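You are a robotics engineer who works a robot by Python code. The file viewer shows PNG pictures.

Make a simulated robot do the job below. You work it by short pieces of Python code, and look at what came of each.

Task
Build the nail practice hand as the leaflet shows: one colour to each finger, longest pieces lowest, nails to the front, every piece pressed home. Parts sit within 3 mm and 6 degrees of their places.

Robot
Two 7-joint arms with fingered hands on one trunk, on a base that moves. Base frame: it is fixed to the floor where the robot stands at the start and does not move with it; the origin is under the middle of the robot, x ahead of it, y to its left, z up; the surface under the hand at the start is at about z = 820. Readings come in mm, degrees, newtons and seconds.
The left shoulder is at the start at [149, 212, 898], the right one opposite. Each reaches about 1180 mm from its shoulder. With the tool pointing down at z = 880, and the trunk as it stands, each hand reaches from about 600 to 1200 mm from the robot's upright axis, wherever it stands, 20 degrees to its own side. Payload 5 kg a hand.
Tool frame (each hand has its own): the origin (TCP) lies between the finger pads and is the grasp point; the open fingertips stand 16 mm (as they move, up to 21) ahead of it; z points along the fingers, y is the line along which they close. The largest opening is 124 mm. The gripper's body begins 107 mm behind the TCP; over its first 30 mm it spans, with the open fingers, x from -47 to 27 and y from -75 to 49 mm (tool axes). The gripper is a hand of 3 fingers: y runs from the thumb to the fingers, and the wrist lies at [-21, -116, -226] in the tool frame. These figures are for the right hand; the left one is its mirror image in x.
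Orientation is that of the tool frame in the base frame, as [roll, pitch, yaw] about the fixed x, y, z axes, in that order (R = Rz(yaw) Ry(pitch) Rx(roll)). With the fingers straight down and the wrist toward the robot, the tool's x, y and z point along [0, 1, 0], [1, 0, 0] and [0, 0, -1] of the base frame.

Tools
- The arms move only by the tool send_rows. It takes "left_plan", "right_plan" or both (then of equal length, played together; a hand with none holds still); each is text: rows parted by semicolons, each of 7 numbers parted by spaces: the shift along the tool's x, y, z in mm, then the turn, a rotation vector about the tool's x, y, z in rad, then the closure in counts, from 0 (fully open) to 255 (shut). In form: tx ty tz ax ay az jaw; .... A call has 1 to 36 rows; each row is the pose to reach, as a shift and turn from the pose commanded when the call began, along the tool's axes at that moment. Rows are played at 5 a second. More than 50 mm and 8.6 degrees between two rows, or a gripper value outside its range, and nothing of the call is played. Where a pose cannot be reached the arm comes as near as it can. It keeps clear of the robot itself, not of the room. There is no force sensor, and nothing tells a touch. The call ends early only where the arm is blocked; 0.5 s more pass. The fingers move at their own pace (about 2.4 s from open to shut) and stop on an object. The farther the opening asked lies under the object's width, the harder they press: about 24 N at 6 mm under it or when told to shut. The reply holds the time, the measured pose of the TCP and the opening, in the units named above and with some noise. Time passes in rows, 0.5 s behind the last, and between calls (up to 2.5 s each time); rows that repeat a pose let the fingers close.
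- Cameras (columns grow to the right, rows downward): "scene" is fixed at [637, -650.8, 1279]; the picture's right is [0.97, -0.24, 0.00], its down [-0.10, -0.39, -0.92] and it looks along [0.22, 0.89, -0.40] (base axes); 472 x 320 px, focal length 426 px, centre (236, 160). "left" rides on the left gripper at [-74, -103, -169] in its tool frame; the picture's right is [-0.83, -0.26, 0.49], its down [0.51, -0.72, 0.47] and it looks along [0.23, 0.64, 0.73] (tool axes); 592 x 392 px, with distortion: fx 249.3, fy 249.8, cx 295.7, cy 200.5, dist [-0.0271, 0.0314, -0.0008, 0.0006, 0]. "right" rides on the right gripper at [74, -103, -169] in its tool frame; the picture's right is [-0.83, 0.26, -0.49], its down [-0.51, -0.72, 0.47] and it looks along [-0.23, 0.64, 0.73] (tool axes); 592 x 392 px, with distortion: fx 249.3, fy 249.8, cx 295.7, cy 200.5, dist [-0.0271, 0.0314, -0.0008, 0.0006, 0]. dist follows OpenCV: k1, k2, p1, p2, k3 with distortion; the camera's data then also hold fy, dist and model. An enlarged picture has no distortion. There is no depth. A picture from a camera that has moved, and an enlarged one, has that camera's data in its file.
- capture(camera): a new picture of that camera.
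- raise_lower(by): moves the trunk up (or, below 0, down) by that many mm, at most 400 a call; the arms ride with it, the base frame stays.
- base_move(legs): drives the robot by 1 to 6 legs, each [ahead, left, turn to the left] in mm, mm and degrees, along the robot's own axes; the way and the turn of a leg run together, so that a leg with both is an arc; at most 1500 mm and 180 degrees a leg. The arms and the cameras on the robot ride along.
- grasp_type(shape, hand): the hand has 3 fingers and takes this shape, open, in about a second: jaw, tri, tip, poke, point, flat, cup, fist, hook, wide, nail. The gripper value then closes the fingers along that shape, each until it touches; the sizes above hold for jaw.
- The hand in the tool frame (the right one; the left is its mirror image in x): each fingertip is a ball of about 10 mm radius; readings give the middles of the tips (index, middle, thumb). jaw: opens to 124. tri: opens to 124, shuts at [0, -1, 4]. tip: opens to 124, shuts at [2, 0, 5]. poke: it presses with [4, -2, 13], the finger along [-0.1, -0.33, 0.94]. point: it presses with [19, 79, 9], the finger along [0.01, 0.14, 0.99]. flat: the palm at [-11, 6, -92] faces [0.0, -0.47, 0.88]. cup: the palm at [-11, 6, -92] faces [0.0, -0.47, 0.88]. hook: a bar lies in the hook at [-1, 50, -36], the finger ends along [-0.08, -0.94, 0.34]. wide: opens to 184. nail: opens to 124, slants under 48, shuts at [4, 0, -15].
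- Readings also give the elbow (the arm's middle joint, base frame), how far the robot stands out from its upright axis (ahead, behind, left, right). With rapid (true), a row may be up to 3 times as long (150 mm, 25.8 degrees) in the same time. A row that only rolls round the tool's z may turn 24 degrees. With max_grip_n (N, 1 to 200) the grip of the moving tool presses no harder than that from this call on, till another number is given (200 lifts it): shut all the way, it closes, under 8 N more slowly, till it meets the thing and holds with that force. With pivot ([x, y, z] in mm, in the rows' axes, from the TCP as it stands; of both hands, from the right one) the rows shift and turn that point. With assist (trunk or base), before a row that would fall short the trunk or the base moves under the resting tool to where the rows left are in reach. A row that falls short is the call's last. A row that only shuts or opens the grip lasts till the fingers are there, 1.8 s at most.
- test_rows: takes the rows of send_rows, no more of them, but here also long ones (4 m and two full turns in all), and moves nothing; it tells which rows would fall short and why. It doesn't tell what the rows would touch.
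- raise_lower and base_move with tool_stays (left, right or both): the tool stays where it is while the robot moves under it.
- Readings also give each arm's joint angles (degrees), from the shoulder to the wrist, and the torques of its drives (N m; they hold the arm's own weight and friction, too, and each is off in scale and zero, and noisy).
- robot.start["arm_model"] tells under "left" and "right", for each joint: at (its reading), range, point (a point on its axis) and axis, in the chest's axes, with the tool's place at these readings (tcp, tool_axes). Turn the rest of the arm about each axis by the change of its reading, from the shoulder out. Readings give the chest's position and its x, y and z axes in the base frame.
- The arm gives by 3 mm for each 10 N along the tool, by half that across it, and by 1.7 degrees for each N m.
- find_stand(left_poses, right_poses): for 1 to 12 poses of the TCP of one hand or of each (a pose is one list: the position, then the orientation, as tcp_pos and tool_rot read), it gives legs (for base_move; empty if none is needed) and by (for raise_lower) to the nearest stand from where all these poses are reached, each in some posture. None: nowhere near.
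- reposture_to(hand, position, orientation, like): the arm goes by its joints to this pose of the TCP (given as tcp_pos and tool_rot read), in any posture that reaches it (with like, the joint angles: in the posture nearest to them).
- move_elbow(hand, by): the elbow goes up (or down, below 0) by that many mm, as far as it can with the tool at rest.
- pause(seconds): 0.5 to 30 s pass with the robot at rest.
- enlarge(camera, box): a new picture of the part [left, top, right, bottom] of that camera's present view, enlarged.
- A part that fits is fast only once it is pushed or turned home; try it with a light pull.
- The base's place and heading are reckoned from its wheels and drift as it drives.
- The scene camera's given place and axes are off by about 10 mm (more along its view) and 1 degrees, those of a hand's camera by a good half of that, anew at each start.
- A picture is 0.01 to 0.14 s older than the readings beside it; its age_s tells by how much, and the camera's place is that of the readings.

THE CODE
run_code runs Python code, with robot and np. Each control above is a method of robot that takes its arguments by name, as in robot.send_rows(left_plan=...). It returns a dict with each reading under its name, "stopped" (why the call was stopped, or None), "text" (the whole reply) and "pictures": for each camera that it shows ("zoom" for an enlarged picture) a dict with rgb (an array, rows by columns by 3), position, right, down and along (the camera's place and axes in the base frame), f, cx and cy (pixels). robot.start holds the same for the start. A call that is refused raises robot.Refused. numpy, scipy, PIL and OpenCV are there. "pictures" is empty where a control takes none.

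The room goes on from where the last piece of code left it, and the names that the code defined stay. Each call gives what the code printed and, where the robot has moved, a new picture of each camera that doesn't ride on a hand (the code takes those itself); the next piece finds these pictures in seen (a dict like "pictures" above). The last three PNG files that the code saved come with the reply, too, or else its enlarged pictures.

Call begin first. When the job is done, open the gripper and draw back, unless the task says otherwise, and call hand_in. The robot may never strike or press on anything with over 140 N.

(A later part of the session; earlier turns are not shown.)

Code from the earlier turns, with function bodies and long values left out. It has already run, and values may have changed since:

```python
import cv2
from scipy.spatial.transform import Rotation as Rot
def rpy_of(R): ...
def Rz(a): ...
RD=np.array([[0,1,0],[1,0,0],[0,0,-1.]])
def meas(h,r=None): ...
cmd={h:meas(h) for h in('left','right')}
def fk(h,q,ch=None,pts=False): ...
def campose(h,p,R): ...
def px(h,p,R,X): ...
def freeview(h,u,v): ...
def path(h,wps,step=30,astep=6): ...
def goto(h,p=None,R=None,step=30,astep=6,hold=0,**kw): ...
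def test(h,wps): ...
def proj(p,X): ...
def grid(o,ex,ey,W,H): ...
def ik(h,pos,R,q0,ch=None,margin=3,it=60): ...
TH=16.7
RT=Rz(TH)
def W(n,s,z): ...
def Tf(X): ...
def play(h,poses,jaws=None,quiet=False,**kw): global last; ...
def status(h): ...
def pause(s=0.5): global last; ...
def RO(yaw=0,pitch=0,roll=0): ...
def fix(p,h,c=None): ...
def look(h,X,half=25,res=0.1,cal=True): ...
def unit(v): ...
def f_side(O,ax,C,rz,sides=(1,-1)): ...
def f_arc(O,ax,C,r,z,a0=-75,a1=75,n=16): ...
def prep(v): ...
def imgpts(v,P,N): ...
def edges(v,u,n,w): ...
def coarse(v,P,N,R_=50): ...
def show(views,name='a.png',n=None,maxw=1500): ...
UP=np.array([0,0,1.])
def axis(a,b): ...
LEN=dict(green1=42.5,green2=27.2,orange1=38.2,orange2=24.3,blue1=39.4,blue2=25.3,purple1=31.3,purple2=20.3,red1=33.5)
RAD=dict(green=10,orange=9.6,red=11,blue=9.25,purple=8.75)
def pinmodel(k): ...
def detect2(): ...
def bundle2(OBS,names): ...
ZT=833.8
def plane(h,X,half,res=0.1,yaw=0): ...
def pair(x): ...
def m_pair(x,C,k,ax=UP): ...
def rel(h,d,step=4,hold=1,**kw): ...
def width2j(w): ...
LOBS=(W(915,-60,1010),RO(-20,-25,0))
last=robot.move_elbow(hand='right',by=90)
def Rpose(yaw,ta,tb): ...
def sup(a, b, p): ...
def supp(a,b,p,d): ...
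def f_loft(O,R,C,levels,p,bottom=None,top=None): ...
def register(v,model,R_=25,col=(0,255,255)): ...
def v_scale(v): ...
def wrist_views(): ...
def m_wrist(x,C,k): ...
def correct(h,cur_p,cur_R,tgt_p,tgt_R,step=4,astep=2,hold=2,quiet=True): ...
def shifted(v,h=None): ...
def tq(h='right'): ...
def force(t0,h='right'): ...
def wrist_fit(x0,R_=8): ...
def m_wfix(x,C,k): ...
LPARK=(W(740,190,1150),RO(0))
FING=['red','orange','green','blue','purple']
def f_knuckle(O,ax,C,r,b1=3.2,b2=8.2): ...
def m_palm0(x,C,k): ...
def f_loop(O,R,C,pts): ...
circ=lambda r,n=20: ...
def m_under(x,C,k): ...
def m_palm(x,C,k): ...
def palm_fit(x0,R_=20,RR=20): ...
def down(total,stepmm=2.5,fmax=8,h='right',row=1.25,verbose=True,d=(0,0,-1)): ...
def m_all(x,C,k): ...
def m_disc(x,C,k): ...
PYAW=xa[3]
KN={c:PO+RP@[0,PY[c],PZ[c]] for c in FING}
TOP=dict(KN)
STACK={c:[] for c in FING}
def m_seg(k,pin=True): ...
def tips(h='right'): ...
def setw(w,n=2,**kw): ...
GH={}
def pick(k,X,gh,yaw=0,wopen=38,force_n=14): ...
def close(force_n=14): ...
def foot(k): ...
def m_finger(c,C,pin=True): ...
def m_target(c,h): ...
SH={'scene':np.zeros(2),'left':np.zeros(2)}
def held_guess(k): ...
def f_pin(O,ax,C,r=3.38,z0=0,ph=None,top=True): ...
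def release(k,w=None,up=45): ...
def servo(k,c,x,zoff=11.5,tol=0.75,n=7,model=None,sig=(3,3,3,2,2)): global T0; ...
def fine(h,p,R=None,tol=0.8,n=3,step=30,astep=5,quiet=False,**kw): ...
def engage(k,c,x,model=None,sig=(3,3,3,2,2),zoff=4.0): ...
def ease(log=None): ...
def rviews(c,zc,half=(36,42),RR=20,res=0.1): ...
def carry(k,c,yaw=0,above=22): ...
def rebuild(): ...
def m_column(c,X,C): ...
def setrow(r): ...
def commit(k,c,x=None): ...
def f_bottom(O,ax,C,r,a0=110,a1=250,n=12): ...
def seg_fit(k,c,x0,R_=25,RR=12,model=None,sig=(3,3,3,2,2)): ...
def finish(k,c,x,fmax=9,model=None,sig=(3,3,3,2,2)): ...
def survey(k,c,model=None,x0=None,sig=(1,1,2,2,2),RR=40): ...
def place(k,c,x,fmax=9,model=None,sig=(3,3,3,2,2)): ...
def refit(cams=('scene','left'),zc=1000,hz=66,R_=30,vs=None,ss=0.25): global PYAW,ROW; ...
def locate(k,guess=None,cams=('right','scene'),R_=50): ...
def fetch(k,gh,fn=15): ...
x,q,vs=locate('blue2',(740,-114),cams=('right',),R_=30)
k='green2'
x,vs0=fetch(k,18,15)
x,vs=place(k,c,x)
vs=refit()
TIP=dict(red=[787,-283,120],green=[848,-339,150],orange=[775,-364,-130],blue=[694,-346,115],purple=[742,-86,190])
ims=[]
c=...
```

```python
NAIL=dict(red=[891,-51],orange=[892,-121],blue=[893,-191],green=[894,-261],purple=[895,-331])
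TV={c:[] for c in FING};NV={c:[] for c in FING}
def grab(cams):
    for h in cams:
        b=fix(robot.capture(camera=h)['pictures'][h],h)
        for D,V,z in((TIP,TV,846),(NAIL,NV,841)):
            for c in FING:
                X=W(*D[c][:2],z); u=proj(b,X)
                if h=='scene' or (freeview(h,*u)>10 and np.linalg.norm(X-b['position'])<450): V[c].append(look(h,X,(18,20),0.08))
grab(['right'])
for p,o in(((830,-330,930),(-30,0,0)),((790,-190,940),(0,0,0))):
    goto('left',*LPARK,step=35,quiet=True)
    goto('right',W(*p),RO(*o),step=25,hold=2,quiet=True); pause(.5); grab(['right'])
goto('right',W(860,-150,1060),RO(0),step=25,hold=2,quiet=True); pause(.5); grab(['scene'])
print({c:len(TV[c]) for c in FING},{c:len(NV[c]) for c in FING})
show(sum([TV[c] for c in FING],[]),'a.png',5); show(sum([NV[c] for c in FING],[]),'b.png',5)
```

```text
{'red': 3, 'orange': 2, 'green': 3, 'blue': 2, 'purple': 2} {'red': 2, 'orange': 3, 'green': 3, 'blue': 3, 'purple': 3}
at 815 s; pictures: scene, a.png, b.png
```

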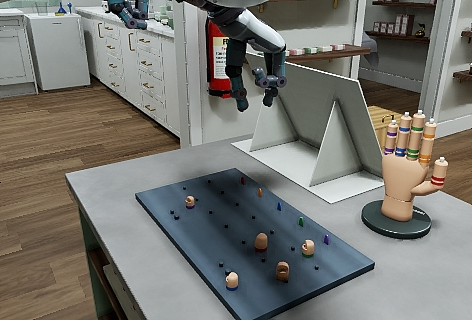

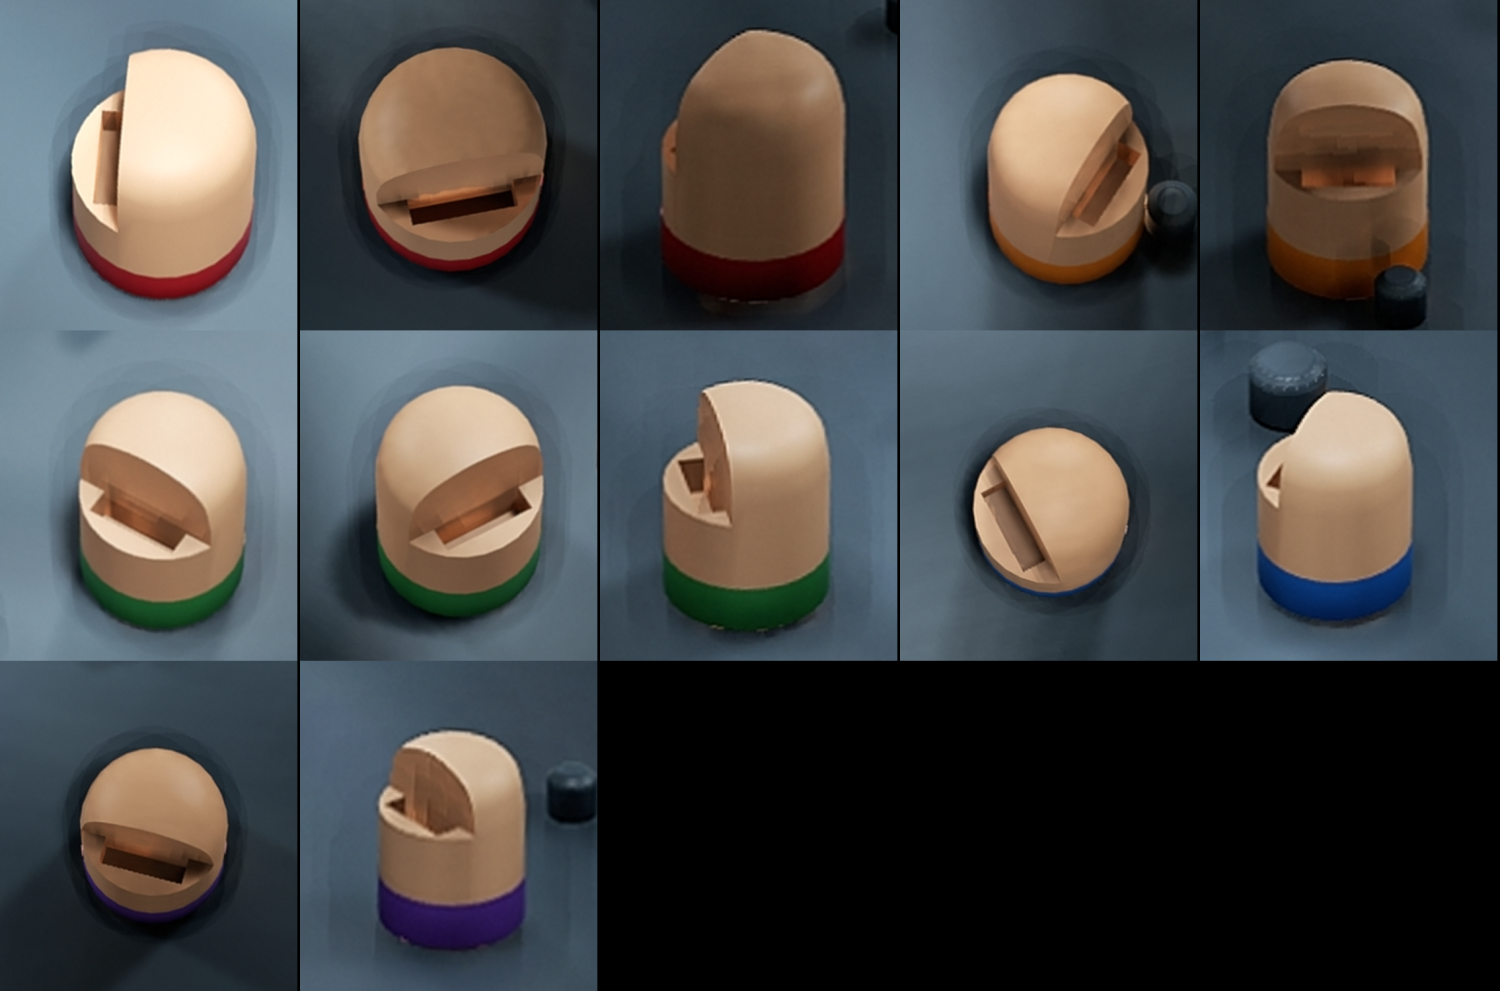

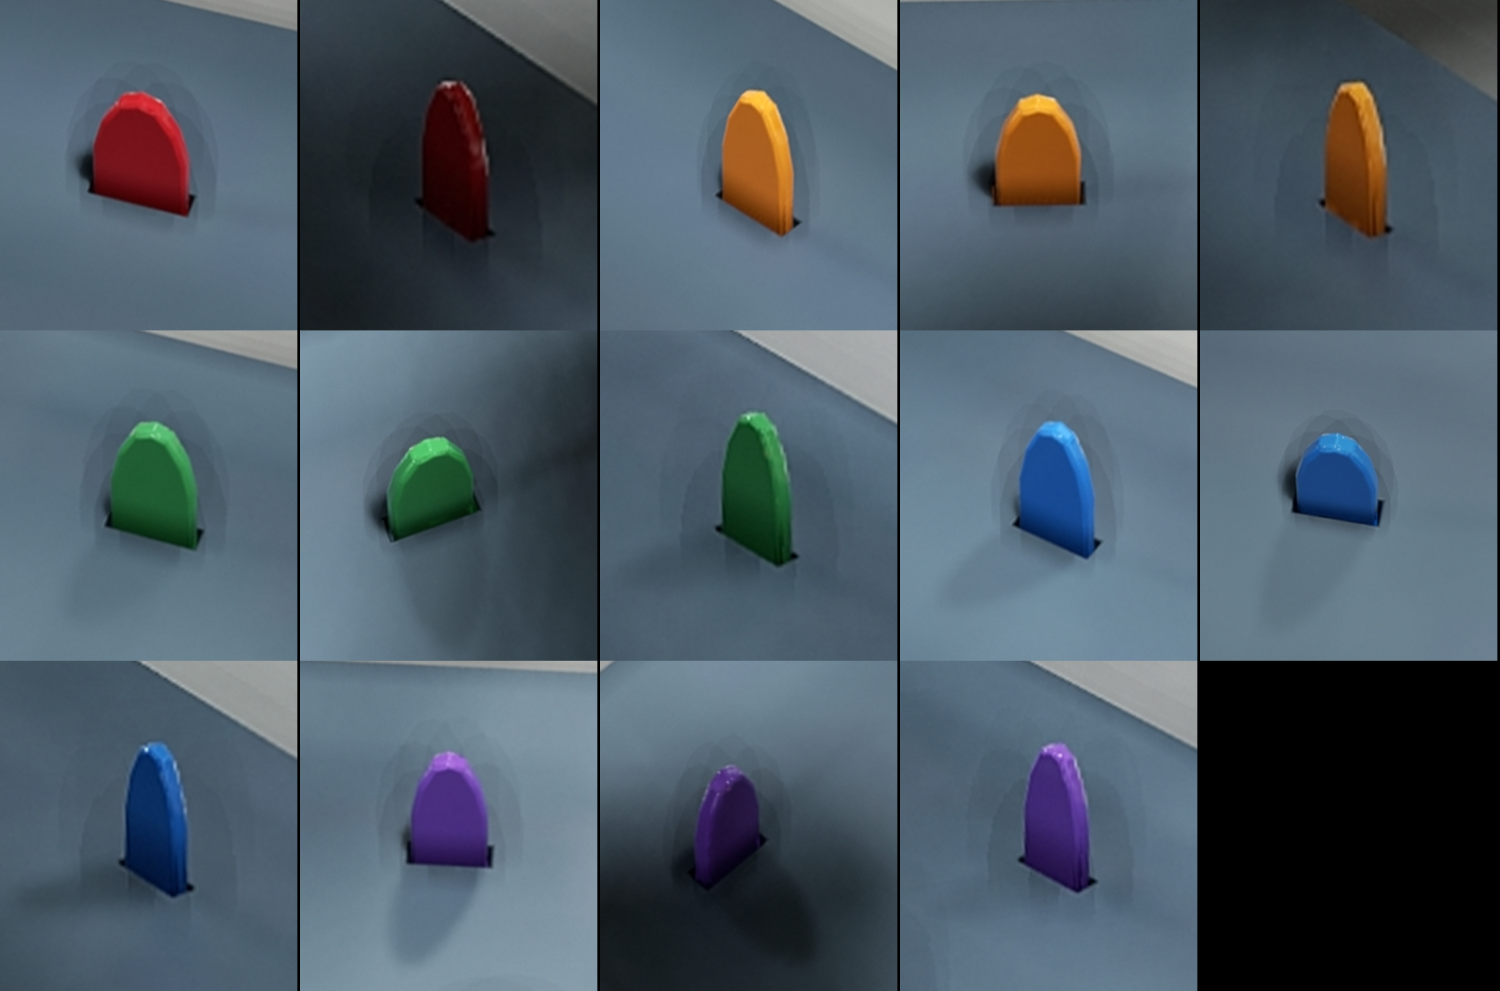

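```python
def fitmodel(model,x0,sig,views,R_=40,ws=(8,6,4,3,3),shift_sig=None,draw=True,col=(0,255,0),gmin=0.5):
    global COV
    def M(x,C,k):
        o=model(x,C,k); return o if len(o)==3 else (o[0],o[1],np.ones(len(o[0]),bool))
    x0=np.array(x0,float);x=x0.copy();sig=np.array(sig,float);nv=len(views);sh=np.zeros((nv,2));nx=len(x); pre=[]
    for k,v in enumerate(views):
        P,N,vis=M(x,v['position'],k); pre.append(coarse(v,P[vis],N[vis],R_) if R_ else np.zeros(2))
    S=np.r_[sig,np.full(2*nv,shift_sig*10 if shift_sig else 1e-4)]; y0=np.r_[x0,np.zeros(2*nv)]
    for it,w in enumerate(ws):
        E=[];Js=[];r0=[];wt=[]
        for k,v in enumerate(views):
            P,N,vis=M(x,v['position'],k); ub,n=imgpts(v,P,N); e,g=edges(v,ub+sh[k]+(pre[k] if it==0 else 0),n,w); E.append((e,n,np.minimum(g/2,1)*(g>gmin)*vis,vis))
            J=np.zeros((len(ub),nx+2*nv))
            for i in range(nx):
                if sig[i]<0.002: continue
                xx=x.copy();xx[i]+=0.02; J[:,i]=((proj(v,M(xx,v['position'],k)[0])-ub)*n).sum(1)/0.02
            J[:,nx+2*k:nx+2*k+2]=n; Js.append(J); r0.append(((ub+sh[k]-e)*n).sum(1)); wt.append(E[-1][2])
        J=np.clip(np.vstack(Js),-60,60);r0=np.concatenate(r0);wt=np.concatenate(wt); y=np.r_[x,sh.ravel()]; dy=np.zeros(len(y))
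        for c in ((1e3,8,4,2,1.5,1.5) if it==0 else (max(3,w/2),2,1.2,1.2,1.2)):
            r=r0+J@dy; ww=wt/(1+(r/c)**2)**(2 if c<2 else 1)/1.5**2; A=J.T@(J*ww[:,None])+np.diag(1/S**2)
            dy=np.linalg.solve(A,-J.T@(ww*r0)-(y-y0)/S**2)
        y=y+dy;x=y[:nx];sh=y[nx:].reshape(-1,2)
    COV=np.sqrt(np.diag(np.linalg.inv(A)))[:nx]; q=[]
    for k,v in enumerate(views):
        u=proj(v,M(x,v['position'],k)[0])+sh[k]; d=np.abs(((u-E[k][0])*E[k][1]).sum(1)); good=(d<2)&(E[k][2]>0); vis=E[k][3]; q.append(round(float(good[vis].mean()),2))
        if draw:
            im=v.setdefault('ov',v['rgb'].copy())
            for p_,g_ in zip(u[vis],good[vis]): cv2.circle(im,(int(round(p_[0]*4)),int(round(p_[1]*4))),5,col if g_ else (255,0,0),-1,cv2.LINE_AA,2)
    return x,q,sh/10
def f_tip(O,R,C,r,sp):
    H,hd,hl,w,t,sw=sp; c=R.T@(C-O); P=[];N=[];V=[]; z0=H-hd; Z=np.array([0,0,1.]); o=np.zeros(3)
    def curve(pts):
        pts=np.array(pts); T=np.gradient(pts,axis=0)
        for p,tt in zip(pts,T): P.append(p);N.append(unit(np.cross(tt,p-c)));V.append(True)
    for a,b in(f_arc(o,Z,c,r,6),f_side(o,Z,c,[(r,z) for z in np.linspace(1.5,z0-.5,8)]),f_bottom(o,Z,c,r)):
        for p,n in zip(a,b): P.append(p);N.append(n);V.append(not(p[2]>hl and p[0]>w))
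    v=unit(np.array([0,0,z0])-c); up=unit(Z-v*v[2]); rt=np.cross(v,up); s=np.array([r,r,hd])
    for a in np.radians(np.linspace(-85,85,22)):
        n=np.cos(a)*up+np.sin(a)*rt; p=s*s*n/np.linalg.norm(s*n)+[0,0,z0]; P.append(p);N.append(n);V.append(p[0]<w)
    hw=np.sqrt(r*r-w*w); a=np.radians(np.linspace(5,175,18))
    curve(np.c_[np.full(18,w),hw*np.cos(a),z0+hd*hw/r*np.sin(a)])
    for sg in(1,-1): curve([[w,sg*hw,z] for z in np.linspace(hl+.5,z0,3)])
    am=np.arccos(w/r)*.92; a=np.linspace(-am,am,16); curve(np.c_[r*np.cos(a),r*np.sin(a),np.full(16,hl)])
    curve([[w+t,y,hl] for y in np.linspace(-sw+.5,sw-.5,12)])
    for sg in(1,-1):
        curve([[x,sg*sw,hl] for x in np.linspace(w+.7,w+t-.5,3)]); curve([[w,sg*y,hl] for y in np.linspace(sw+.5,hw-.4,3)])
    P=np.array(P);N=np.array(N);V=np.array(V)
    d=c-P; d/=np.linalg.norm(d,axis=1)[:,None]; Q=P[:,None]+d[:,None]*np.arange(1,30,.8)[None,:,None]
    e=0.3; rho=np.hypot(Q[...,0],Q[...,1]); ins=(Q[...,2]>0)&(((Q[...,2]<=z0)&(rho<r-e))|((rho/(r-e))**2+((Q[...,2]-z0)/(hd-e))**2<1))&((Q[...,2]<hl-e)|(Q[...,0]<w-e))
    return O+P@R.T,N@R.T,V&~ins.any(1)
TS={c:np.array([27*RAD[c]/10*.5+13,8.5,14.5,RAD[c]*.3,3.8,RAD[c]*.57]) for c in FING}
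def m_tipfree(c): return lambda x,C,j: f_tip(W(x[0],x[1],ZT),Rz(TH+x[2]),C,RAD[c],x[3:])
def yawsearch(c,vs,x0,yaws):
    best=None
    for y in yaws:
        x,q,sh=fitmodel(m_tipfree(c),[x0[0],x0[1],y,*TS[c]],[4,4,15]+[.001]*6,vs,R_=45,shift_sig=1,ws=(14,10,6,4),draw=False)
        if best is None or sum(q)>best[1]: best=(x,sum(q))
    return best[0]
TIP=dict(red=[787,-283,110],green=[848,-339,170],orange=[775,-364,-110],blue=[694,-346,120],purple=[742,-86,185])
for c in FING:
    for v in TV[c]: v.pop('ov',None)
    x=yawsearch(c,TV[c],TIP[c],TIP[c][2]+np.array([-20,0,20]))
    x,q,sh=fitmodel(m_tipfree(c),x,[3,3,10,2,2,2,1,1,1],TV[c],R_=25,shift_sig=.8,ws=(20,16,12,10,8,6,4,3,3)); print(c,x,q,sh.ravel()); TIP[c]=x[:3]; TS[c]=x[3:]
show(sum([TV[c] for c in FING],[]),'a.png',5)
```

```text
red [ 786.78 -284.34  109.14   29.27    7.9    15.42    4.05    3.59    6.79] [0.79, 0.74, 0.86] [ 0.83  0.41 -0.01  0.83  0.01 -0.59]
orange [ 773.75 -365.87 -127.28   26.18    7.8    15.27    3.68    3.24    5.58] [0.93, 0.82] [ 0.4   0.05 -0.35 -0.84]
green [ 846.74 -340.02  151.06   26.61    6.46   15.36    3.89    2.79    5.78] [0.85, 0.79, 0.81] [ 0.91  0.11 -0.34  0.51 -0.03 -0.29]
blue [ 692.31 -345.99  124.95   25.59    8.76   15.38    3.38    3.24    5.41] [0.91, 0.8] [ 0.66  0.24 -0.27 -0.8 ]
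purple [742.09 -86.65 195.48  23.96   7.38  15.21   2.99   3.24   5.11] [0.92, 0.87] [ 0.    0.4   0.07 -0.34]
at 815 s; pictures: a.png
```

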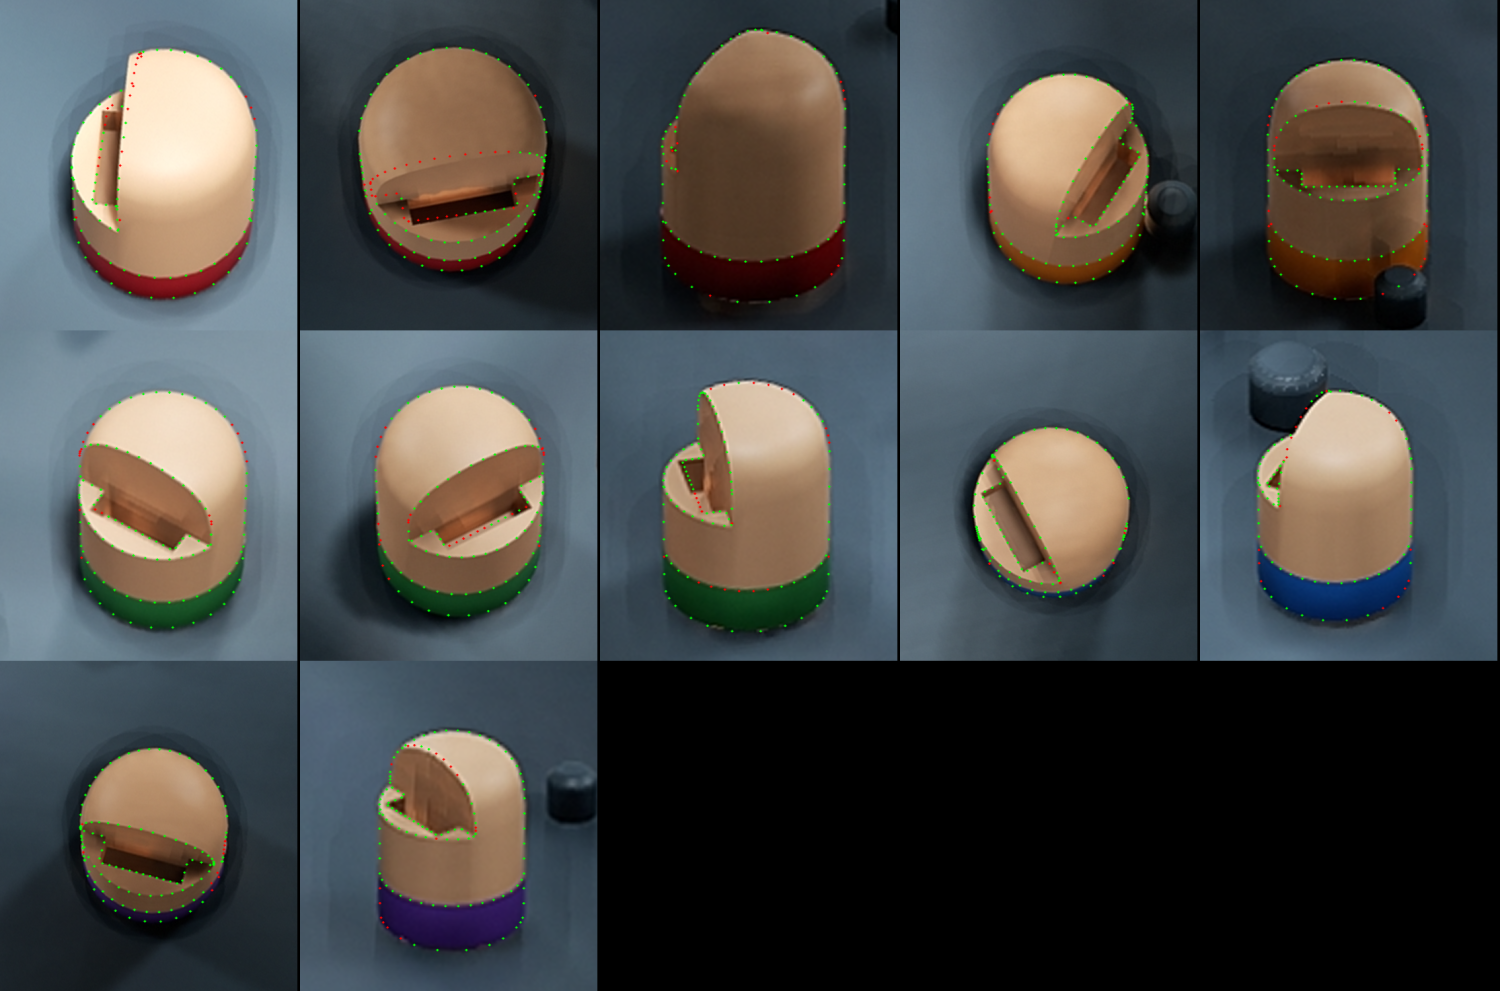

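```python
for c in FING:
    r=RAD[c]; x0=[*TIP[c],TS[c][0],7.8,15.3,0.8*r-4.0,3.25,0.582*r]
    for v in TV[c]: v.pop('ov',None)
    x,q,sh=fitmodel(m_tipfree(c),x0,[3,3,10,1,1,.05,.3,.05,.05],TV[c],R_=25,shift_sig=.8,ws=(12,10,8,6,4,3,3)); print(c,x,q); TIP[c]=x[:3]; TS[c]=x[3:]
def f_peg(X,C): return f_pin(X,UP,C,3.2,0,6)
G=grid(W(900,-230,833),W(0,-.25,0),W(-.25,0,0),800,900)
z=fix(robot.enlarge(camera='scene',box=[210,215,350,305])['pictures']['zoom'],'scene'); w=proj(z,G)
im=cv2.remap(z['rgb'],w[...,0].astype('f4'),w[...,1].astype('f4'),cv2.INTER_CUBIC)
for c in('red','orange','green','blue'):
    p=TIP[c]; y=np.radians(p[2]-14); d=np.array([np.cos(y),np.sin(y)])
    f=lambda a:(int((-230-a[1])*4),int((900-a[0])*4))
    cv2.circle(im,f(p),int(RAD[c]*4),(255,255,0),1)
    for s in(-1,1):
        for dd in(RAD[c]+8,RAD[c]+18): cv2.circle(im,f(p[:2]+s*dd*d),30,(255,0,0),1)
show([im])
def yawpath(p0,y0,p1,y1,n=None):
    n=n or int(np.ceil(abs(y1-y0)/40))+1
    return [(np.array(p0)+(np.array(p1)-p0)*t,RO(y0+(y1-y0)*t)) for t in np.linspace(0,1,n+1)[1:]]
for c,y in(('red',-265),('blue',-249),('green',-215)):
    p=W(*TIP[c][:2],980); print(c); test('right',yawpath(cmd['right'][0],0,p,y)+[(p-[0,0,130],None)])
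```

```text
red [ 786.78 -284.46  112.46   29.32    8.1    15.33    4.6     3.26    6.4 ] [0.92, 0.91, 0.82]
orange [ 773.74 -365.88 -127.3    26.19    7.77   15.29    3.68    3.24    5.59] [0.94, 0.81]
green [ 846.74 -340.02  151.11   26.65    6.6    15.32    3.9     3.26    5.79] [0.79, 0.85, 0.84]
blue [ 692.28 -346.    124.96   25.49    8.54   15.31    3.38    3.24    5.38] [0.92, 0.78]
purple [742.06 -86.67 195.55  24.03   7.43  15.28   3.     3.25   5.1 ] [0.91, 0.85]
red
right hand would fall short: row 11, 12, 13, 14, 15, 16, 17 (row 11: joint 7 at its end (1 is at the shoulder); short by 4.0 mm and 118.0 degrees; another posture of the arm reaches the last pose; with assist the robot looks for a place from which the rows are in reach)
right fingertips at the last pose, as now bent (base frame): [[825.0, -22.0, 845.0], [850.0, -47.0, 907.0], [846.0, -73.0, 846.0]]
blue
right hand would fall short: row 12, 13, 14, 15, 16, 17 (row 12: joint 7 at its end (1 is at the shoulder); short by 6.0 mm and 112.0 degrees; another posture of the arm reaches the last pose; with assist the robot looks for a place from which the rows are in reach)
right fingertips at the last pose, as now bent (base frame): [[746.0, -112.0, 845.0], [777.0, -129.0, 907.0], [780.0, -156.0, 846.0]]
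green
right hand would fall short: row 12, 13, 14, 15 (row 12: joint 7 at its end (1 is at the shoulder); short by 6.0 mm and 124.0 degrees; another posture of the arm reaches the last pose; with assist the robot looks for a place from which the rows are in reach)
right fingertips at the last pose, as now bent (base frame): [[884.0, -75.0, 845.0], [918.0, -72.0, 907.0], [936.0, -93.0, 846.0]]
at 815 s; pictures: scene, a.png
```

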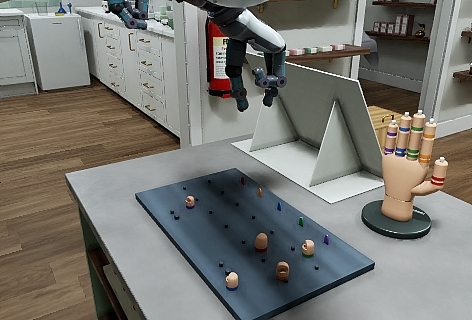

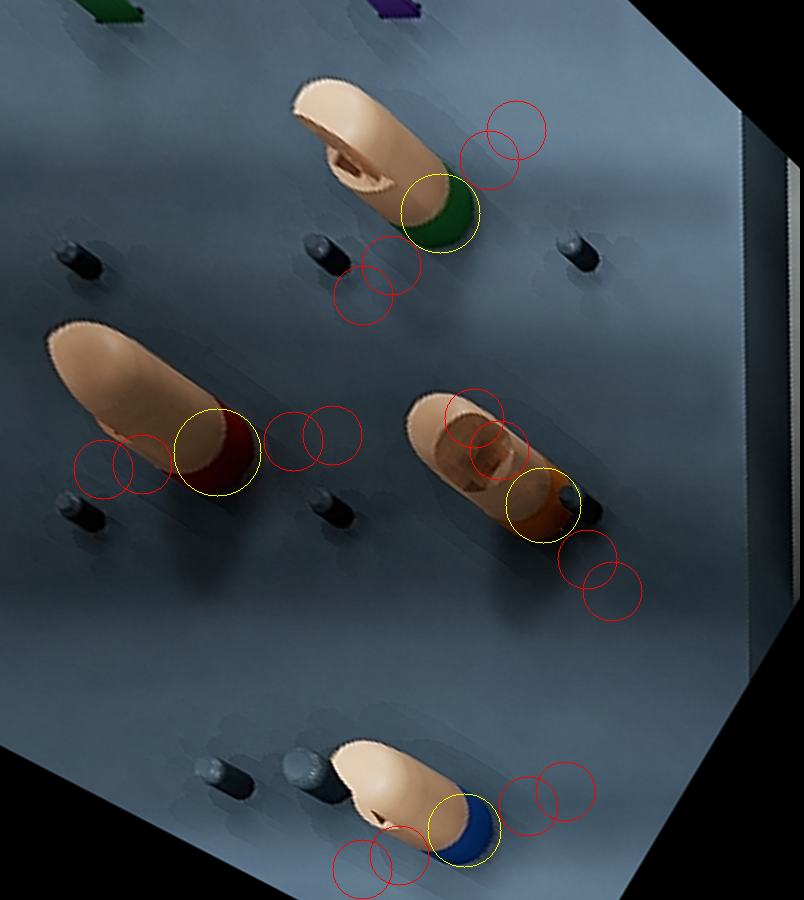

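```python
def rows_txt(h,poses,jaws):
    p0,R0=cmd[h]; out=[]; prev=np.zeros(3)
    for (p,R),j in zip(poses,jaws):
        t=R0.T@(p-p0); a=Rot.from_matrix(R0.T@R).as_rotvec(); n=np.linalg.norm(a)
        if n>1e-6:
            alt=a/n*(n-2*np.pi)
            if np.linalg.norm(alt-prev)<np.linalg.norm(a-prev): a=alt
        prev=a; out.append('%.3f %.3f %.3f %.5f %.5f %.5f %.1f'%(*t,*a,j))
    return '; '.join(out)
for c,y in(('red',-262),('blue',-249),('green',-212)):
    p=W(*TIP[c][:2],980); print(c); test('right',yawpath(cmd['right'][0],0,p,y)+[(p-[0,0,130],None)])
    q=np.array(last['right_joint angles'])
    for pp,R in path('right',yawpath(cmd['right'][0],0,p,y)+[(p-[0,0,130],None)],50,10): q,e=ik('right',pp,R,q)
    print(q.round(),e,Tf(np.array(fk('right',q,None,True)[2]))[3:].round())
```

```text
red
every row is in reach
right fingertips at the last pose, as now bent (base frame): [[824.0, -23.0, 845.0], [850.0, -46.0, 907.0], [847.0, -73.0, 846.0]]
[ 122.   43. -121.  100.  -52.   40.  114.] 0.0612243470608582 [[ 578. -705. 1277.]
 [ 677. -619. 1213.]
 [ 824. -396. 1076.]
 [ 819. -363. 1032.]]
blue
every row is in reach
right fingertips at the last pose, as now bent (base frame): [[746.0, -112.0, 845.0], [777.0, -129.0, 907.0], [780.0, -156.0, 846.0]]
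[ 121.   54. -120.  111.  -57.   48.  105.] 0.05072418489963267 [[ 517. -769. 1267.]
 [ 613. -679. 1203.]
 [ 754. -447. 1076.]
 [ 742. -416. 1032.]]
green
every row is in reach
right fingertips at the last pose, as now bent (base frame): [[883.0, -77.0, 845.0], [918.0, -72.0, 907.0], [936.0, -91.0, 846.0]]
[ 115.   33. -112.   75.  -49.   82.   64.] 0.048365645976302815 [[ 627. -632. 1238.]
 [ 749. -570. 1188.]
 [ 956. -383. 1076.]
 [ 928. -366. 1032.]]
at 815 s; pictures: scene
```

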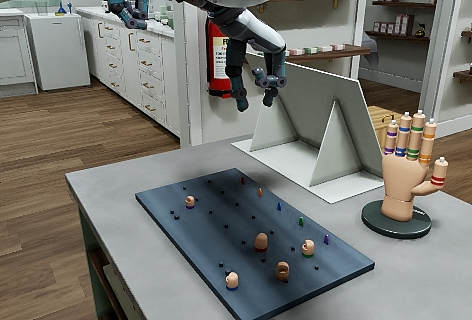

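```python
YAW=0
def m_tip(c): return lambda x,C,j: f_tip(W(*x[:3]),Rpose(x[5],x[3],x[4]),C,RAD[c],TS[c])
def tipcheck(c,cams=('right',),R_=35):
    X=W(*TIP[c][:2],846); vs=[look(h,X,(26,26),0.08) for h in cams]
    x,q,sh=fitmodel(m_tipfree(c),[*TIP[c],*TS[c]],[4,4,10]+[.001]*6,vs,R_=R_,ws=(12,8,6,4,3),shift_sig=None if len(cams)==1 else .8); print('tip',c,x[:3]-TIP[c],q); return x[:3],q,vs
def pick_tip(c,ty,gh=12.3):
    global YAW
    k='t'+c; X=W(*TIP[c][:2],ZT); R=RO(ty); t=X+[0,0,gh]-R@[1.1,-0.3,4.2]; GH[k]=gh
    if np.linalg.norm(meas('left')[0]-LPARK[0])>20: goto('left',*LPARK,step=35,quiet=True)
    p0=meas('right')[0]; mid=W(min(TIP[c][0],790),max(TIP[c][1],-320),1000)
    play('right',path('right',[(np.r_[p0[:2],max(p0[2],1000)],None),(np.r_[mid[:2],max(p0[2],1000)],None),(mid,None)],step=30),quiet=True)
    play('right',path('right',yawpath(mid,YAW,t+[0,0,110],ty),step=30,astep=6),quiet=True); YAW=ty
    setw(2*RAD[c]+16,1)
    goto('right',t+[0,0,40],R,step=15,quiet=True); pause(.5)
    x,q,vs=tipcheck(c,R_=45)
    if q[0]<0.5 or np.linalg.norm(x[:2]-TIP[c][:2])>3: show(vs); raise RuntimeError('tip not where expected')
    fine('right',t+[0,0,8],R,step=8,n=1,quiet=True)
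    fine('right',t,R,step=4,n=4,tol=0.8)
    x,q,vs2=tipcheck(c); return vs+vs2
c='red';k='tred'; vs=pick_tip(c,112.5-14-360); show(vs+[look('scene',W(*TIP[c][:2],850),(40,26),0.1)])
```

```text
tip red [ 0.7   0.36 -8.13] [0.75]
right at [ 785.77 -283.87  850.9 ] miss [-2.05  0.13  0.6 ] rot [0. 0. 0.] w 38.6 n 4
tip red [ 0.63 -0.25 -2.16] [0.76]
at 838 s; pictures: scene, a.png
```

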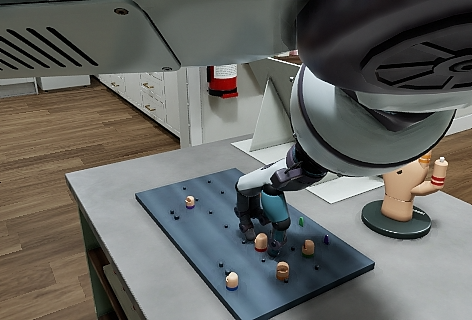

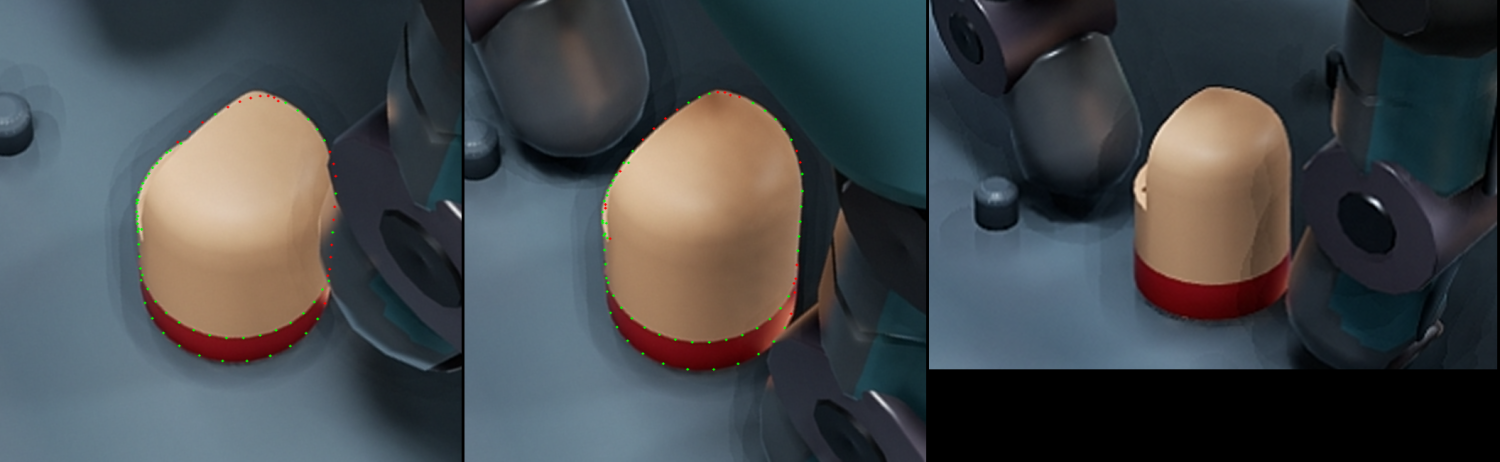

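```python
def centre_tip(c,tol=0.9,n=6):
    k='t'+c
    for i in range(n):
        x,q,vs=tipcheck(c); pm,Rm=meas('right'); t=W(x[0],x[1],ZT+GH[k])-Rm@[1.1,-0.3,4.2]; e=t-pm; et=Rm.T@e; print('  tool err',et)
        if abs(et[0])<tol and abs(et[1])<1.5 and abs(et[2])<1.0: return vs
        goto('right',cmd['right'][0]+0.55*e,None,hold=1,quiet=True); pause(.5)
    raise RuntimeError('not centred')
def lift_tip(c):
    close(15); assert 2*RAD[c]-10<last['right_grip_width']<2*RAD[c]+1
    rel('right',(0,0,15),step=4,quiet=True); rel('right',(0,0,110),step=20,quiet=True); print(last['right_grip_width'],last['right_fingertips'])
def turn_to(p,y):
    global YAW
    play('right',path('right',yawpath(cmd['right'][0],YAW,p,y),step=25,astep=5),quiet=True); YAW=y; pause(.5)
def inhand(c,dy,cams=('scene','left','right'),R_=40):
    g=held_guess('t'+c); vs=[look(h,W(*g)+[0,0,13],(26,26),0.08) for h in cams]
    x,q,sh=fitmodel(m_tip(c),[*g,0,0,YAW+dy],[3,3,3,3,3,8],vs,R_=R_,shift_sig=1.2,ws=(16,12,8,6,4,3,3))
    pm,Rm=meas('right'); Rt=RD@Rm.T@Rpose(x[5],x[3],x[4]); print('in hand',x,q,'sd',COV[3:],'rel. to tool rpy',rpy_of(Rt),'foot',Rm.T@(W(*x[:3])-pm)); return x,Rt,vs
vs=centre_tip(c); lift_tip(c)
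turn_to(W(800,-260,1000),-180-14+5); status('right')
goto('left',W(780,60,1010),RO(-30,-30,0),step=30,hold=2,quiet=True); pause(.5)
x,Rt,vs=inhand(c,14); show(vs)
```

```text
tip red [ 0.63 -0.25 -2.18] [0.75]
  tool err [-2.6  -0.77  0.6 ]
tip red [ 0.22  1.04 -2.82] [0.65]
  tool err [-0.29  0.1   0.8 ]
closed 18.4 [[2.4, 24.6, 5.4], [-11.9, -4.5, -57.9], [-0.2, -19.4, 3.9]]
13.7 [[2.5, 18.8, 5.8], [-13.3, -3.1, -71.0], [-0.3, -17.1, 2.8]]
right t 848.1 T [ 800.81 -261.24 1000.5 ] rpyT [  0.2   0.  171. ] err [ 0.81 -1.24  0.5 ] [-0.2   0.03  0.  ] w 13.7 q [127.3, 26.6, -113.0, 84.3, -44.6, 92.4, 59.4]
in hand [ 799.63 -264.62  983.58   -2.01    0.99 -174.24] [0.68, 0.47, 0.56] sd [0.17 0.19 0.2 ] rel. to tool rpy [ 1.09  1.92 14.78] foot [ 3.31  0.51 17.13]
at 851 s; pictures: scene, a.png
```

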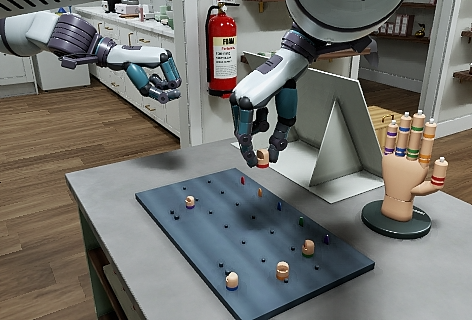

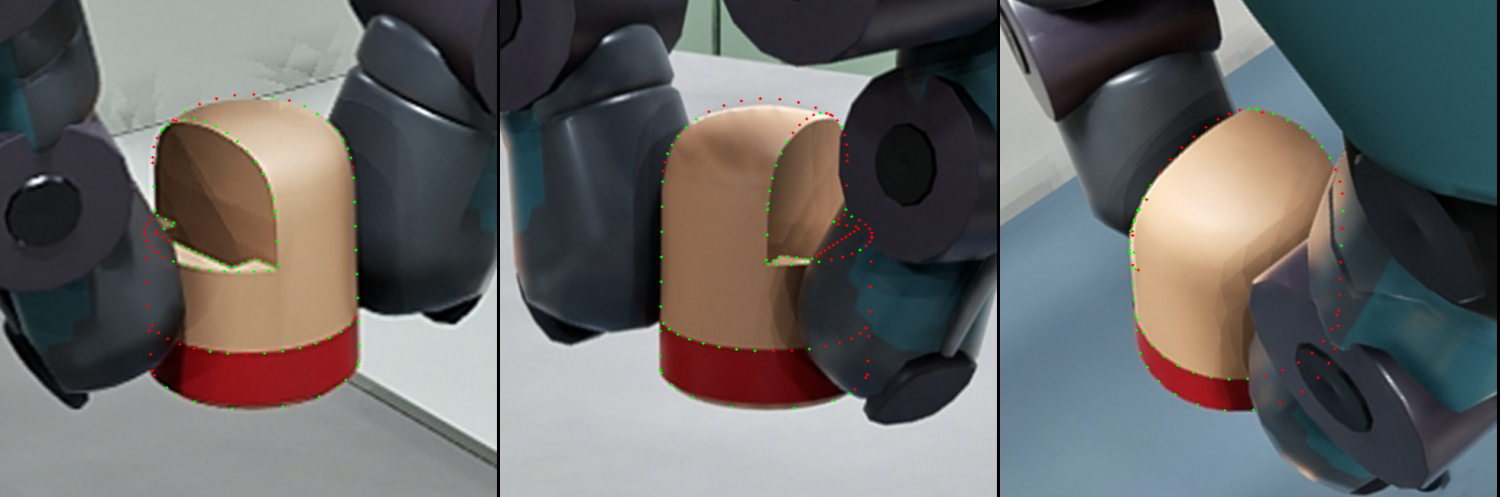

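```python
def carry2(k,c,Rt,ft,above=22):
    global YAW
    R=Rz(TH+PYAW)@Rt.T@RD; ty=rpy_of(RT.T@R@RD)[2]; t=TOP[c]+[0,0,above]-R@ft-W(0.5,-1,0)
    goto('left',*LPARK,step=35,quiet=True)
    turn_to(W(830,-330,1030),ty)
    zs=max(max(TOP[d][2] for d in FING)+30+ft[2]+22,t[2]+15)
    play('right',path('right',[(np.r_[(t-W(110,0,0))[:2],zs],R),(np.r_[t[:2],zs],R)],step=25,astep=5),quiet=True)
    goto('left',*LOBS,step=30,astep=5,quiet=True)
    fine('right',np.r_[t[:2],zs],R,tol=1.5,n=2,quiet=True)
    goto('right',cmd['right'][0]+[0,0,t[2]-zs],R,step=6,hold=2,quiet=True); pause(.5)
    pm,Rm=meas('right'); return Tf(pm+Rm@ft)
pm,Rm=meas('right'); ft=Rm.T@(W(*x[:3])-pm)
g=carry2(k,c,Rt,ft); TSIG=(3,3,3,1.5,1.5,1.0)
x,vs,q,qs=seg_fit(k,c,[*g,0,0,PYAW],R_=40,RR=20,model=m_tip(c),sig=TSIG); show(vs,'b.png')
x,vs,ok=servo(k,c,x,model=m_tip(c),sig=TSIG); print(ok); show(vs)
```

```text
off [-3.64 -0.8  22.03] rest [-1.41 -0.56 13.99] q [0.6, 0.47] [0.32, 0.26] sh [0.67 0.58] [-0.31  0.8 ] tcp [1093.09 -392.57 1010.5 ]
off [-3.52 -0.61 10.54] rest [-0.56 -0.24 14.05] q [0.58, 0.38] [0.39, 0.22] sh [0.71 0.6 ] [-0.22  0.76] tcp [1098.85 -392.52 1002.  ]
POOR FIT
False
at 876 s; pictures: scene, b.png, a.png
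```

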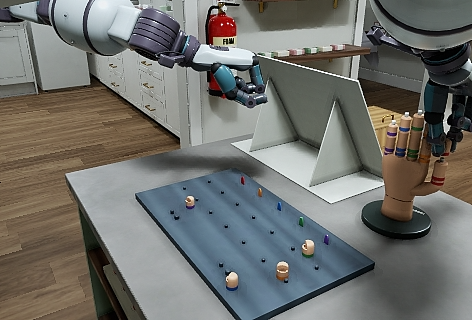

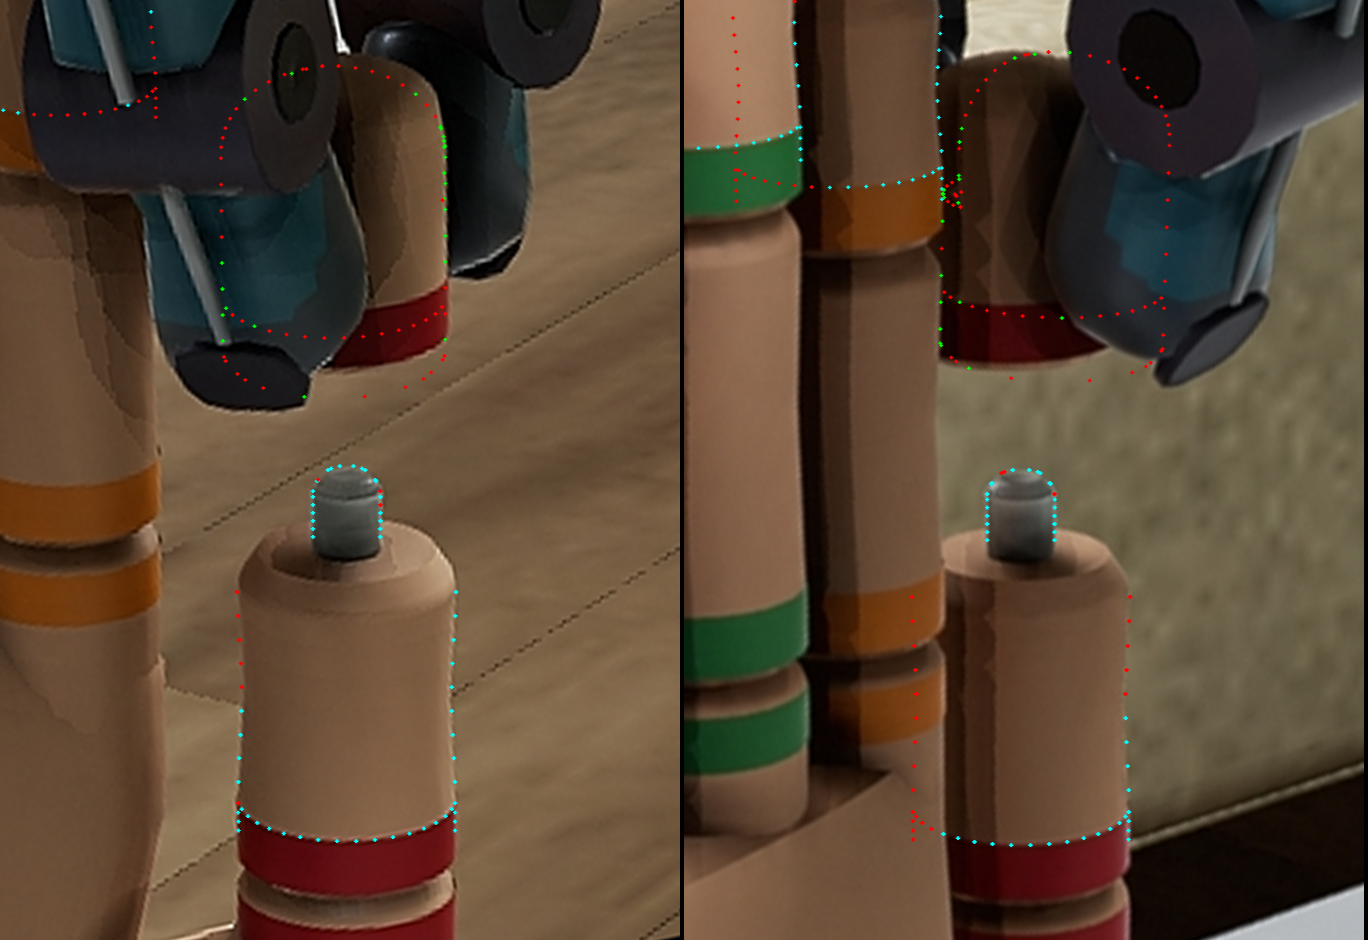

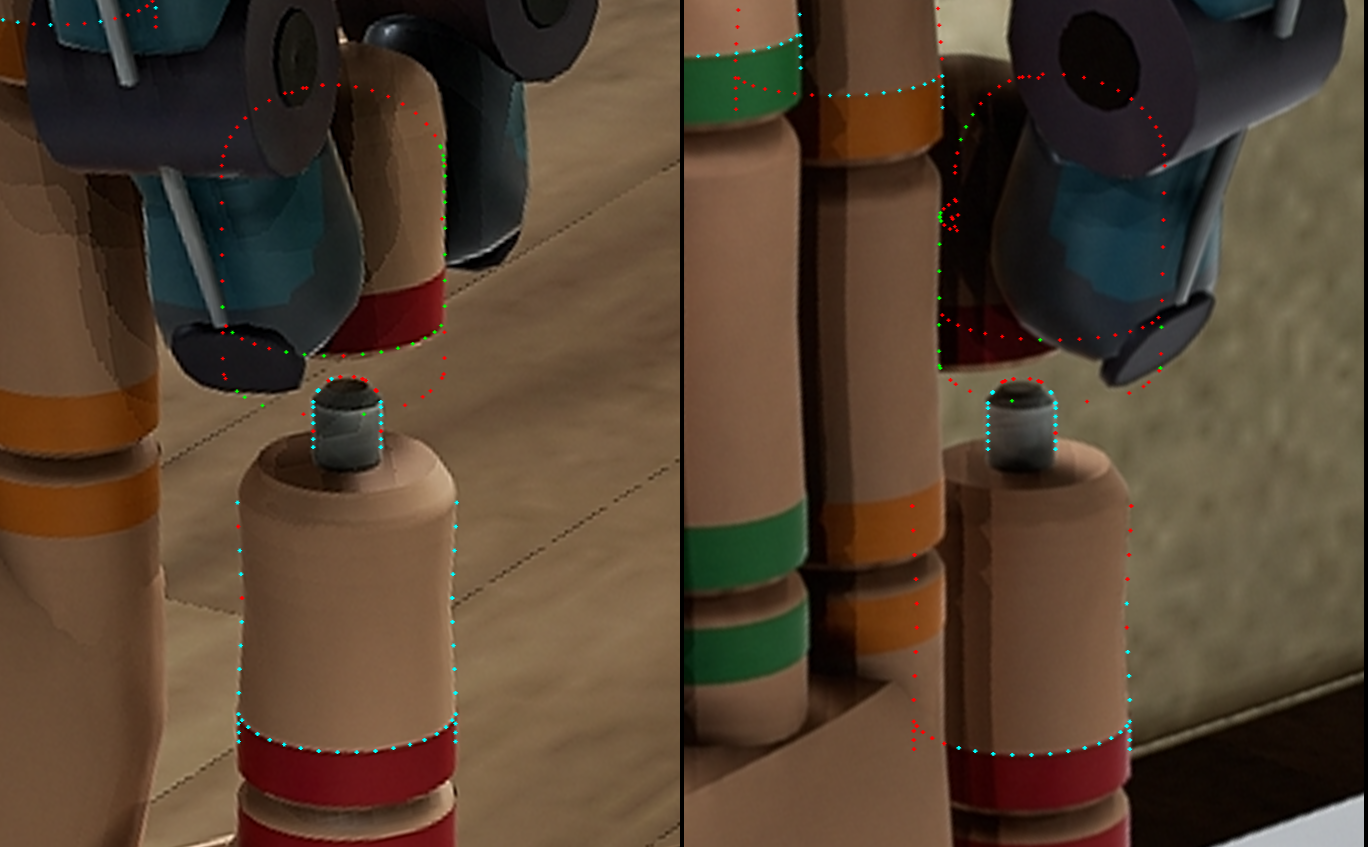

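```python
def segdist(P,C,A,B):
    "distance between the rays P->C and the segment AB (only in front of P)"
    S=A+(B-A)*np.linspace(0,1,9)[:,None]; d=C-P; d/=np.linalg.norm(d,axis=1)[:,None]
    v=S[None]-P[:,None]; t=(v*d[:,None]).sum(2); D=np.linalg.norm(v-t[...,None]*d[:,None],axis=2); D[t<3]=1e3; return D.min(1)
def occluders(c=None):
    pm,Rm=meas('right'); a,b=tips(); L=[]
    for t,s in((a,1),(b,-1)):
        f=lambda v:pm+Rm@(t+np.array(v,float)*[1,s,1])
        L+=[(f([0,0.5,0]),f([0,8,-18]),11.0),(f([0,12,-26]),f([0,22,-65]),15.5)]
    if c:
        for d in FING:
            if d!=c: L.append((KN[d]-[0,0,10],TOP[d]+[0,0,(17 if STACK[d] and STACK[d][-1][0][0]=='t' else -7)],RAD[d]+.7))
    return L
def masked(model,occ):
    def m(x,C,j):
        o=model(x,C,j); vis=o[2].copy() if len(o)==3 else np.ones(len(o[0]),bool)
        for A,B,r in occ:
            if np.linalg.norm(B-A)>60:
                for u in np.linspace(0,1,4)[:-1]: vis&=segdist(o[0],C,A+(B-A)*u,A+(B-A)*(u+1/3))>r
            else: vis&=segdist(o[0],C,A,B)>r
        return o[0],o[1],vis
    return m
def seg_fit(k,c,x0,R_=25,RR=12,model=None,sig=(3,3,3,2,2)):
    lo=TOP[c][2]-(LEN[STACK[c][-1][0]]+6 if STACK[c] else 14); hi=x0[2]+LEN.get(k,22)+12
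    vs,qs=rviews(c,(lo+hi)/2,(34,(hi-lo)/2),RR=RR)
    x,q,sh=fitmodel(masked(model or m_seg(k),occluders(c)),x0,sig,vs,R_=R_)
    print('off',x[:3]-Tf(TOP[c]),'rest',x[3:],'q',qs,q,'sh',SH['scene'],SH['left'],'tcp',Tf(meas('right')[0])); return x,vs,q,qs
TS['red'][0]=28.6; TS['red'][1]=7.4
LOBS1=LOBS; LOBS=(W(890,-200,1010),RO(-8,-28,0))
for z in(950,1000,1060): print(px('left',*LOBS,W(1090,-370,z)))
print(Tf(campose('left',*LOBS)[0])); test('left',[LOBS])
goto('left',*LOBS,step=15,hold=2); pause(.5)
pm,Rm=meas('right'); g=Tf(pm+Rm@ft)
x,vs,q,qs=seg_fit(k,c,[*g,0,0,PYAW],R_=35,RR=20,model=m_tip(c),sig=TSIG); show(vs)
```

```text
[386.77 152.87 395.91]
[372.65 125.87 378.7 ]
[353.91  90.04 358.06]
[ 711.07 -249.58 1110.86]
every row is in reach
left fingertips at the last pose, as now bent (base frame): [[873.0, 50.0, 1071.0], [867.0, 72.0, 1070.0], [920.0, 39.0, 1042.0]]
left t 878.6 T [ 889.29 -198.42 1012.2 ] rpyT [  0.  -28.   -8.3] err [-0.71  1.58  2.2 ] [ 0.   0.  -0.3] w 0.0 q [106.7, 37.1, -93.9, 119.5, 14.3, -73.6, 87.2]
off [ 3.42  2.88 12.03] rest [-0.47  1.58 14.02] q [0.59, 0.47] [0.5, 0.48] sh [0.68 0.61] [-0.7  -0.65] tcp [1098.82 -392.62 1001.9 ]
at 879 s; pictures: scene, a.png
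```

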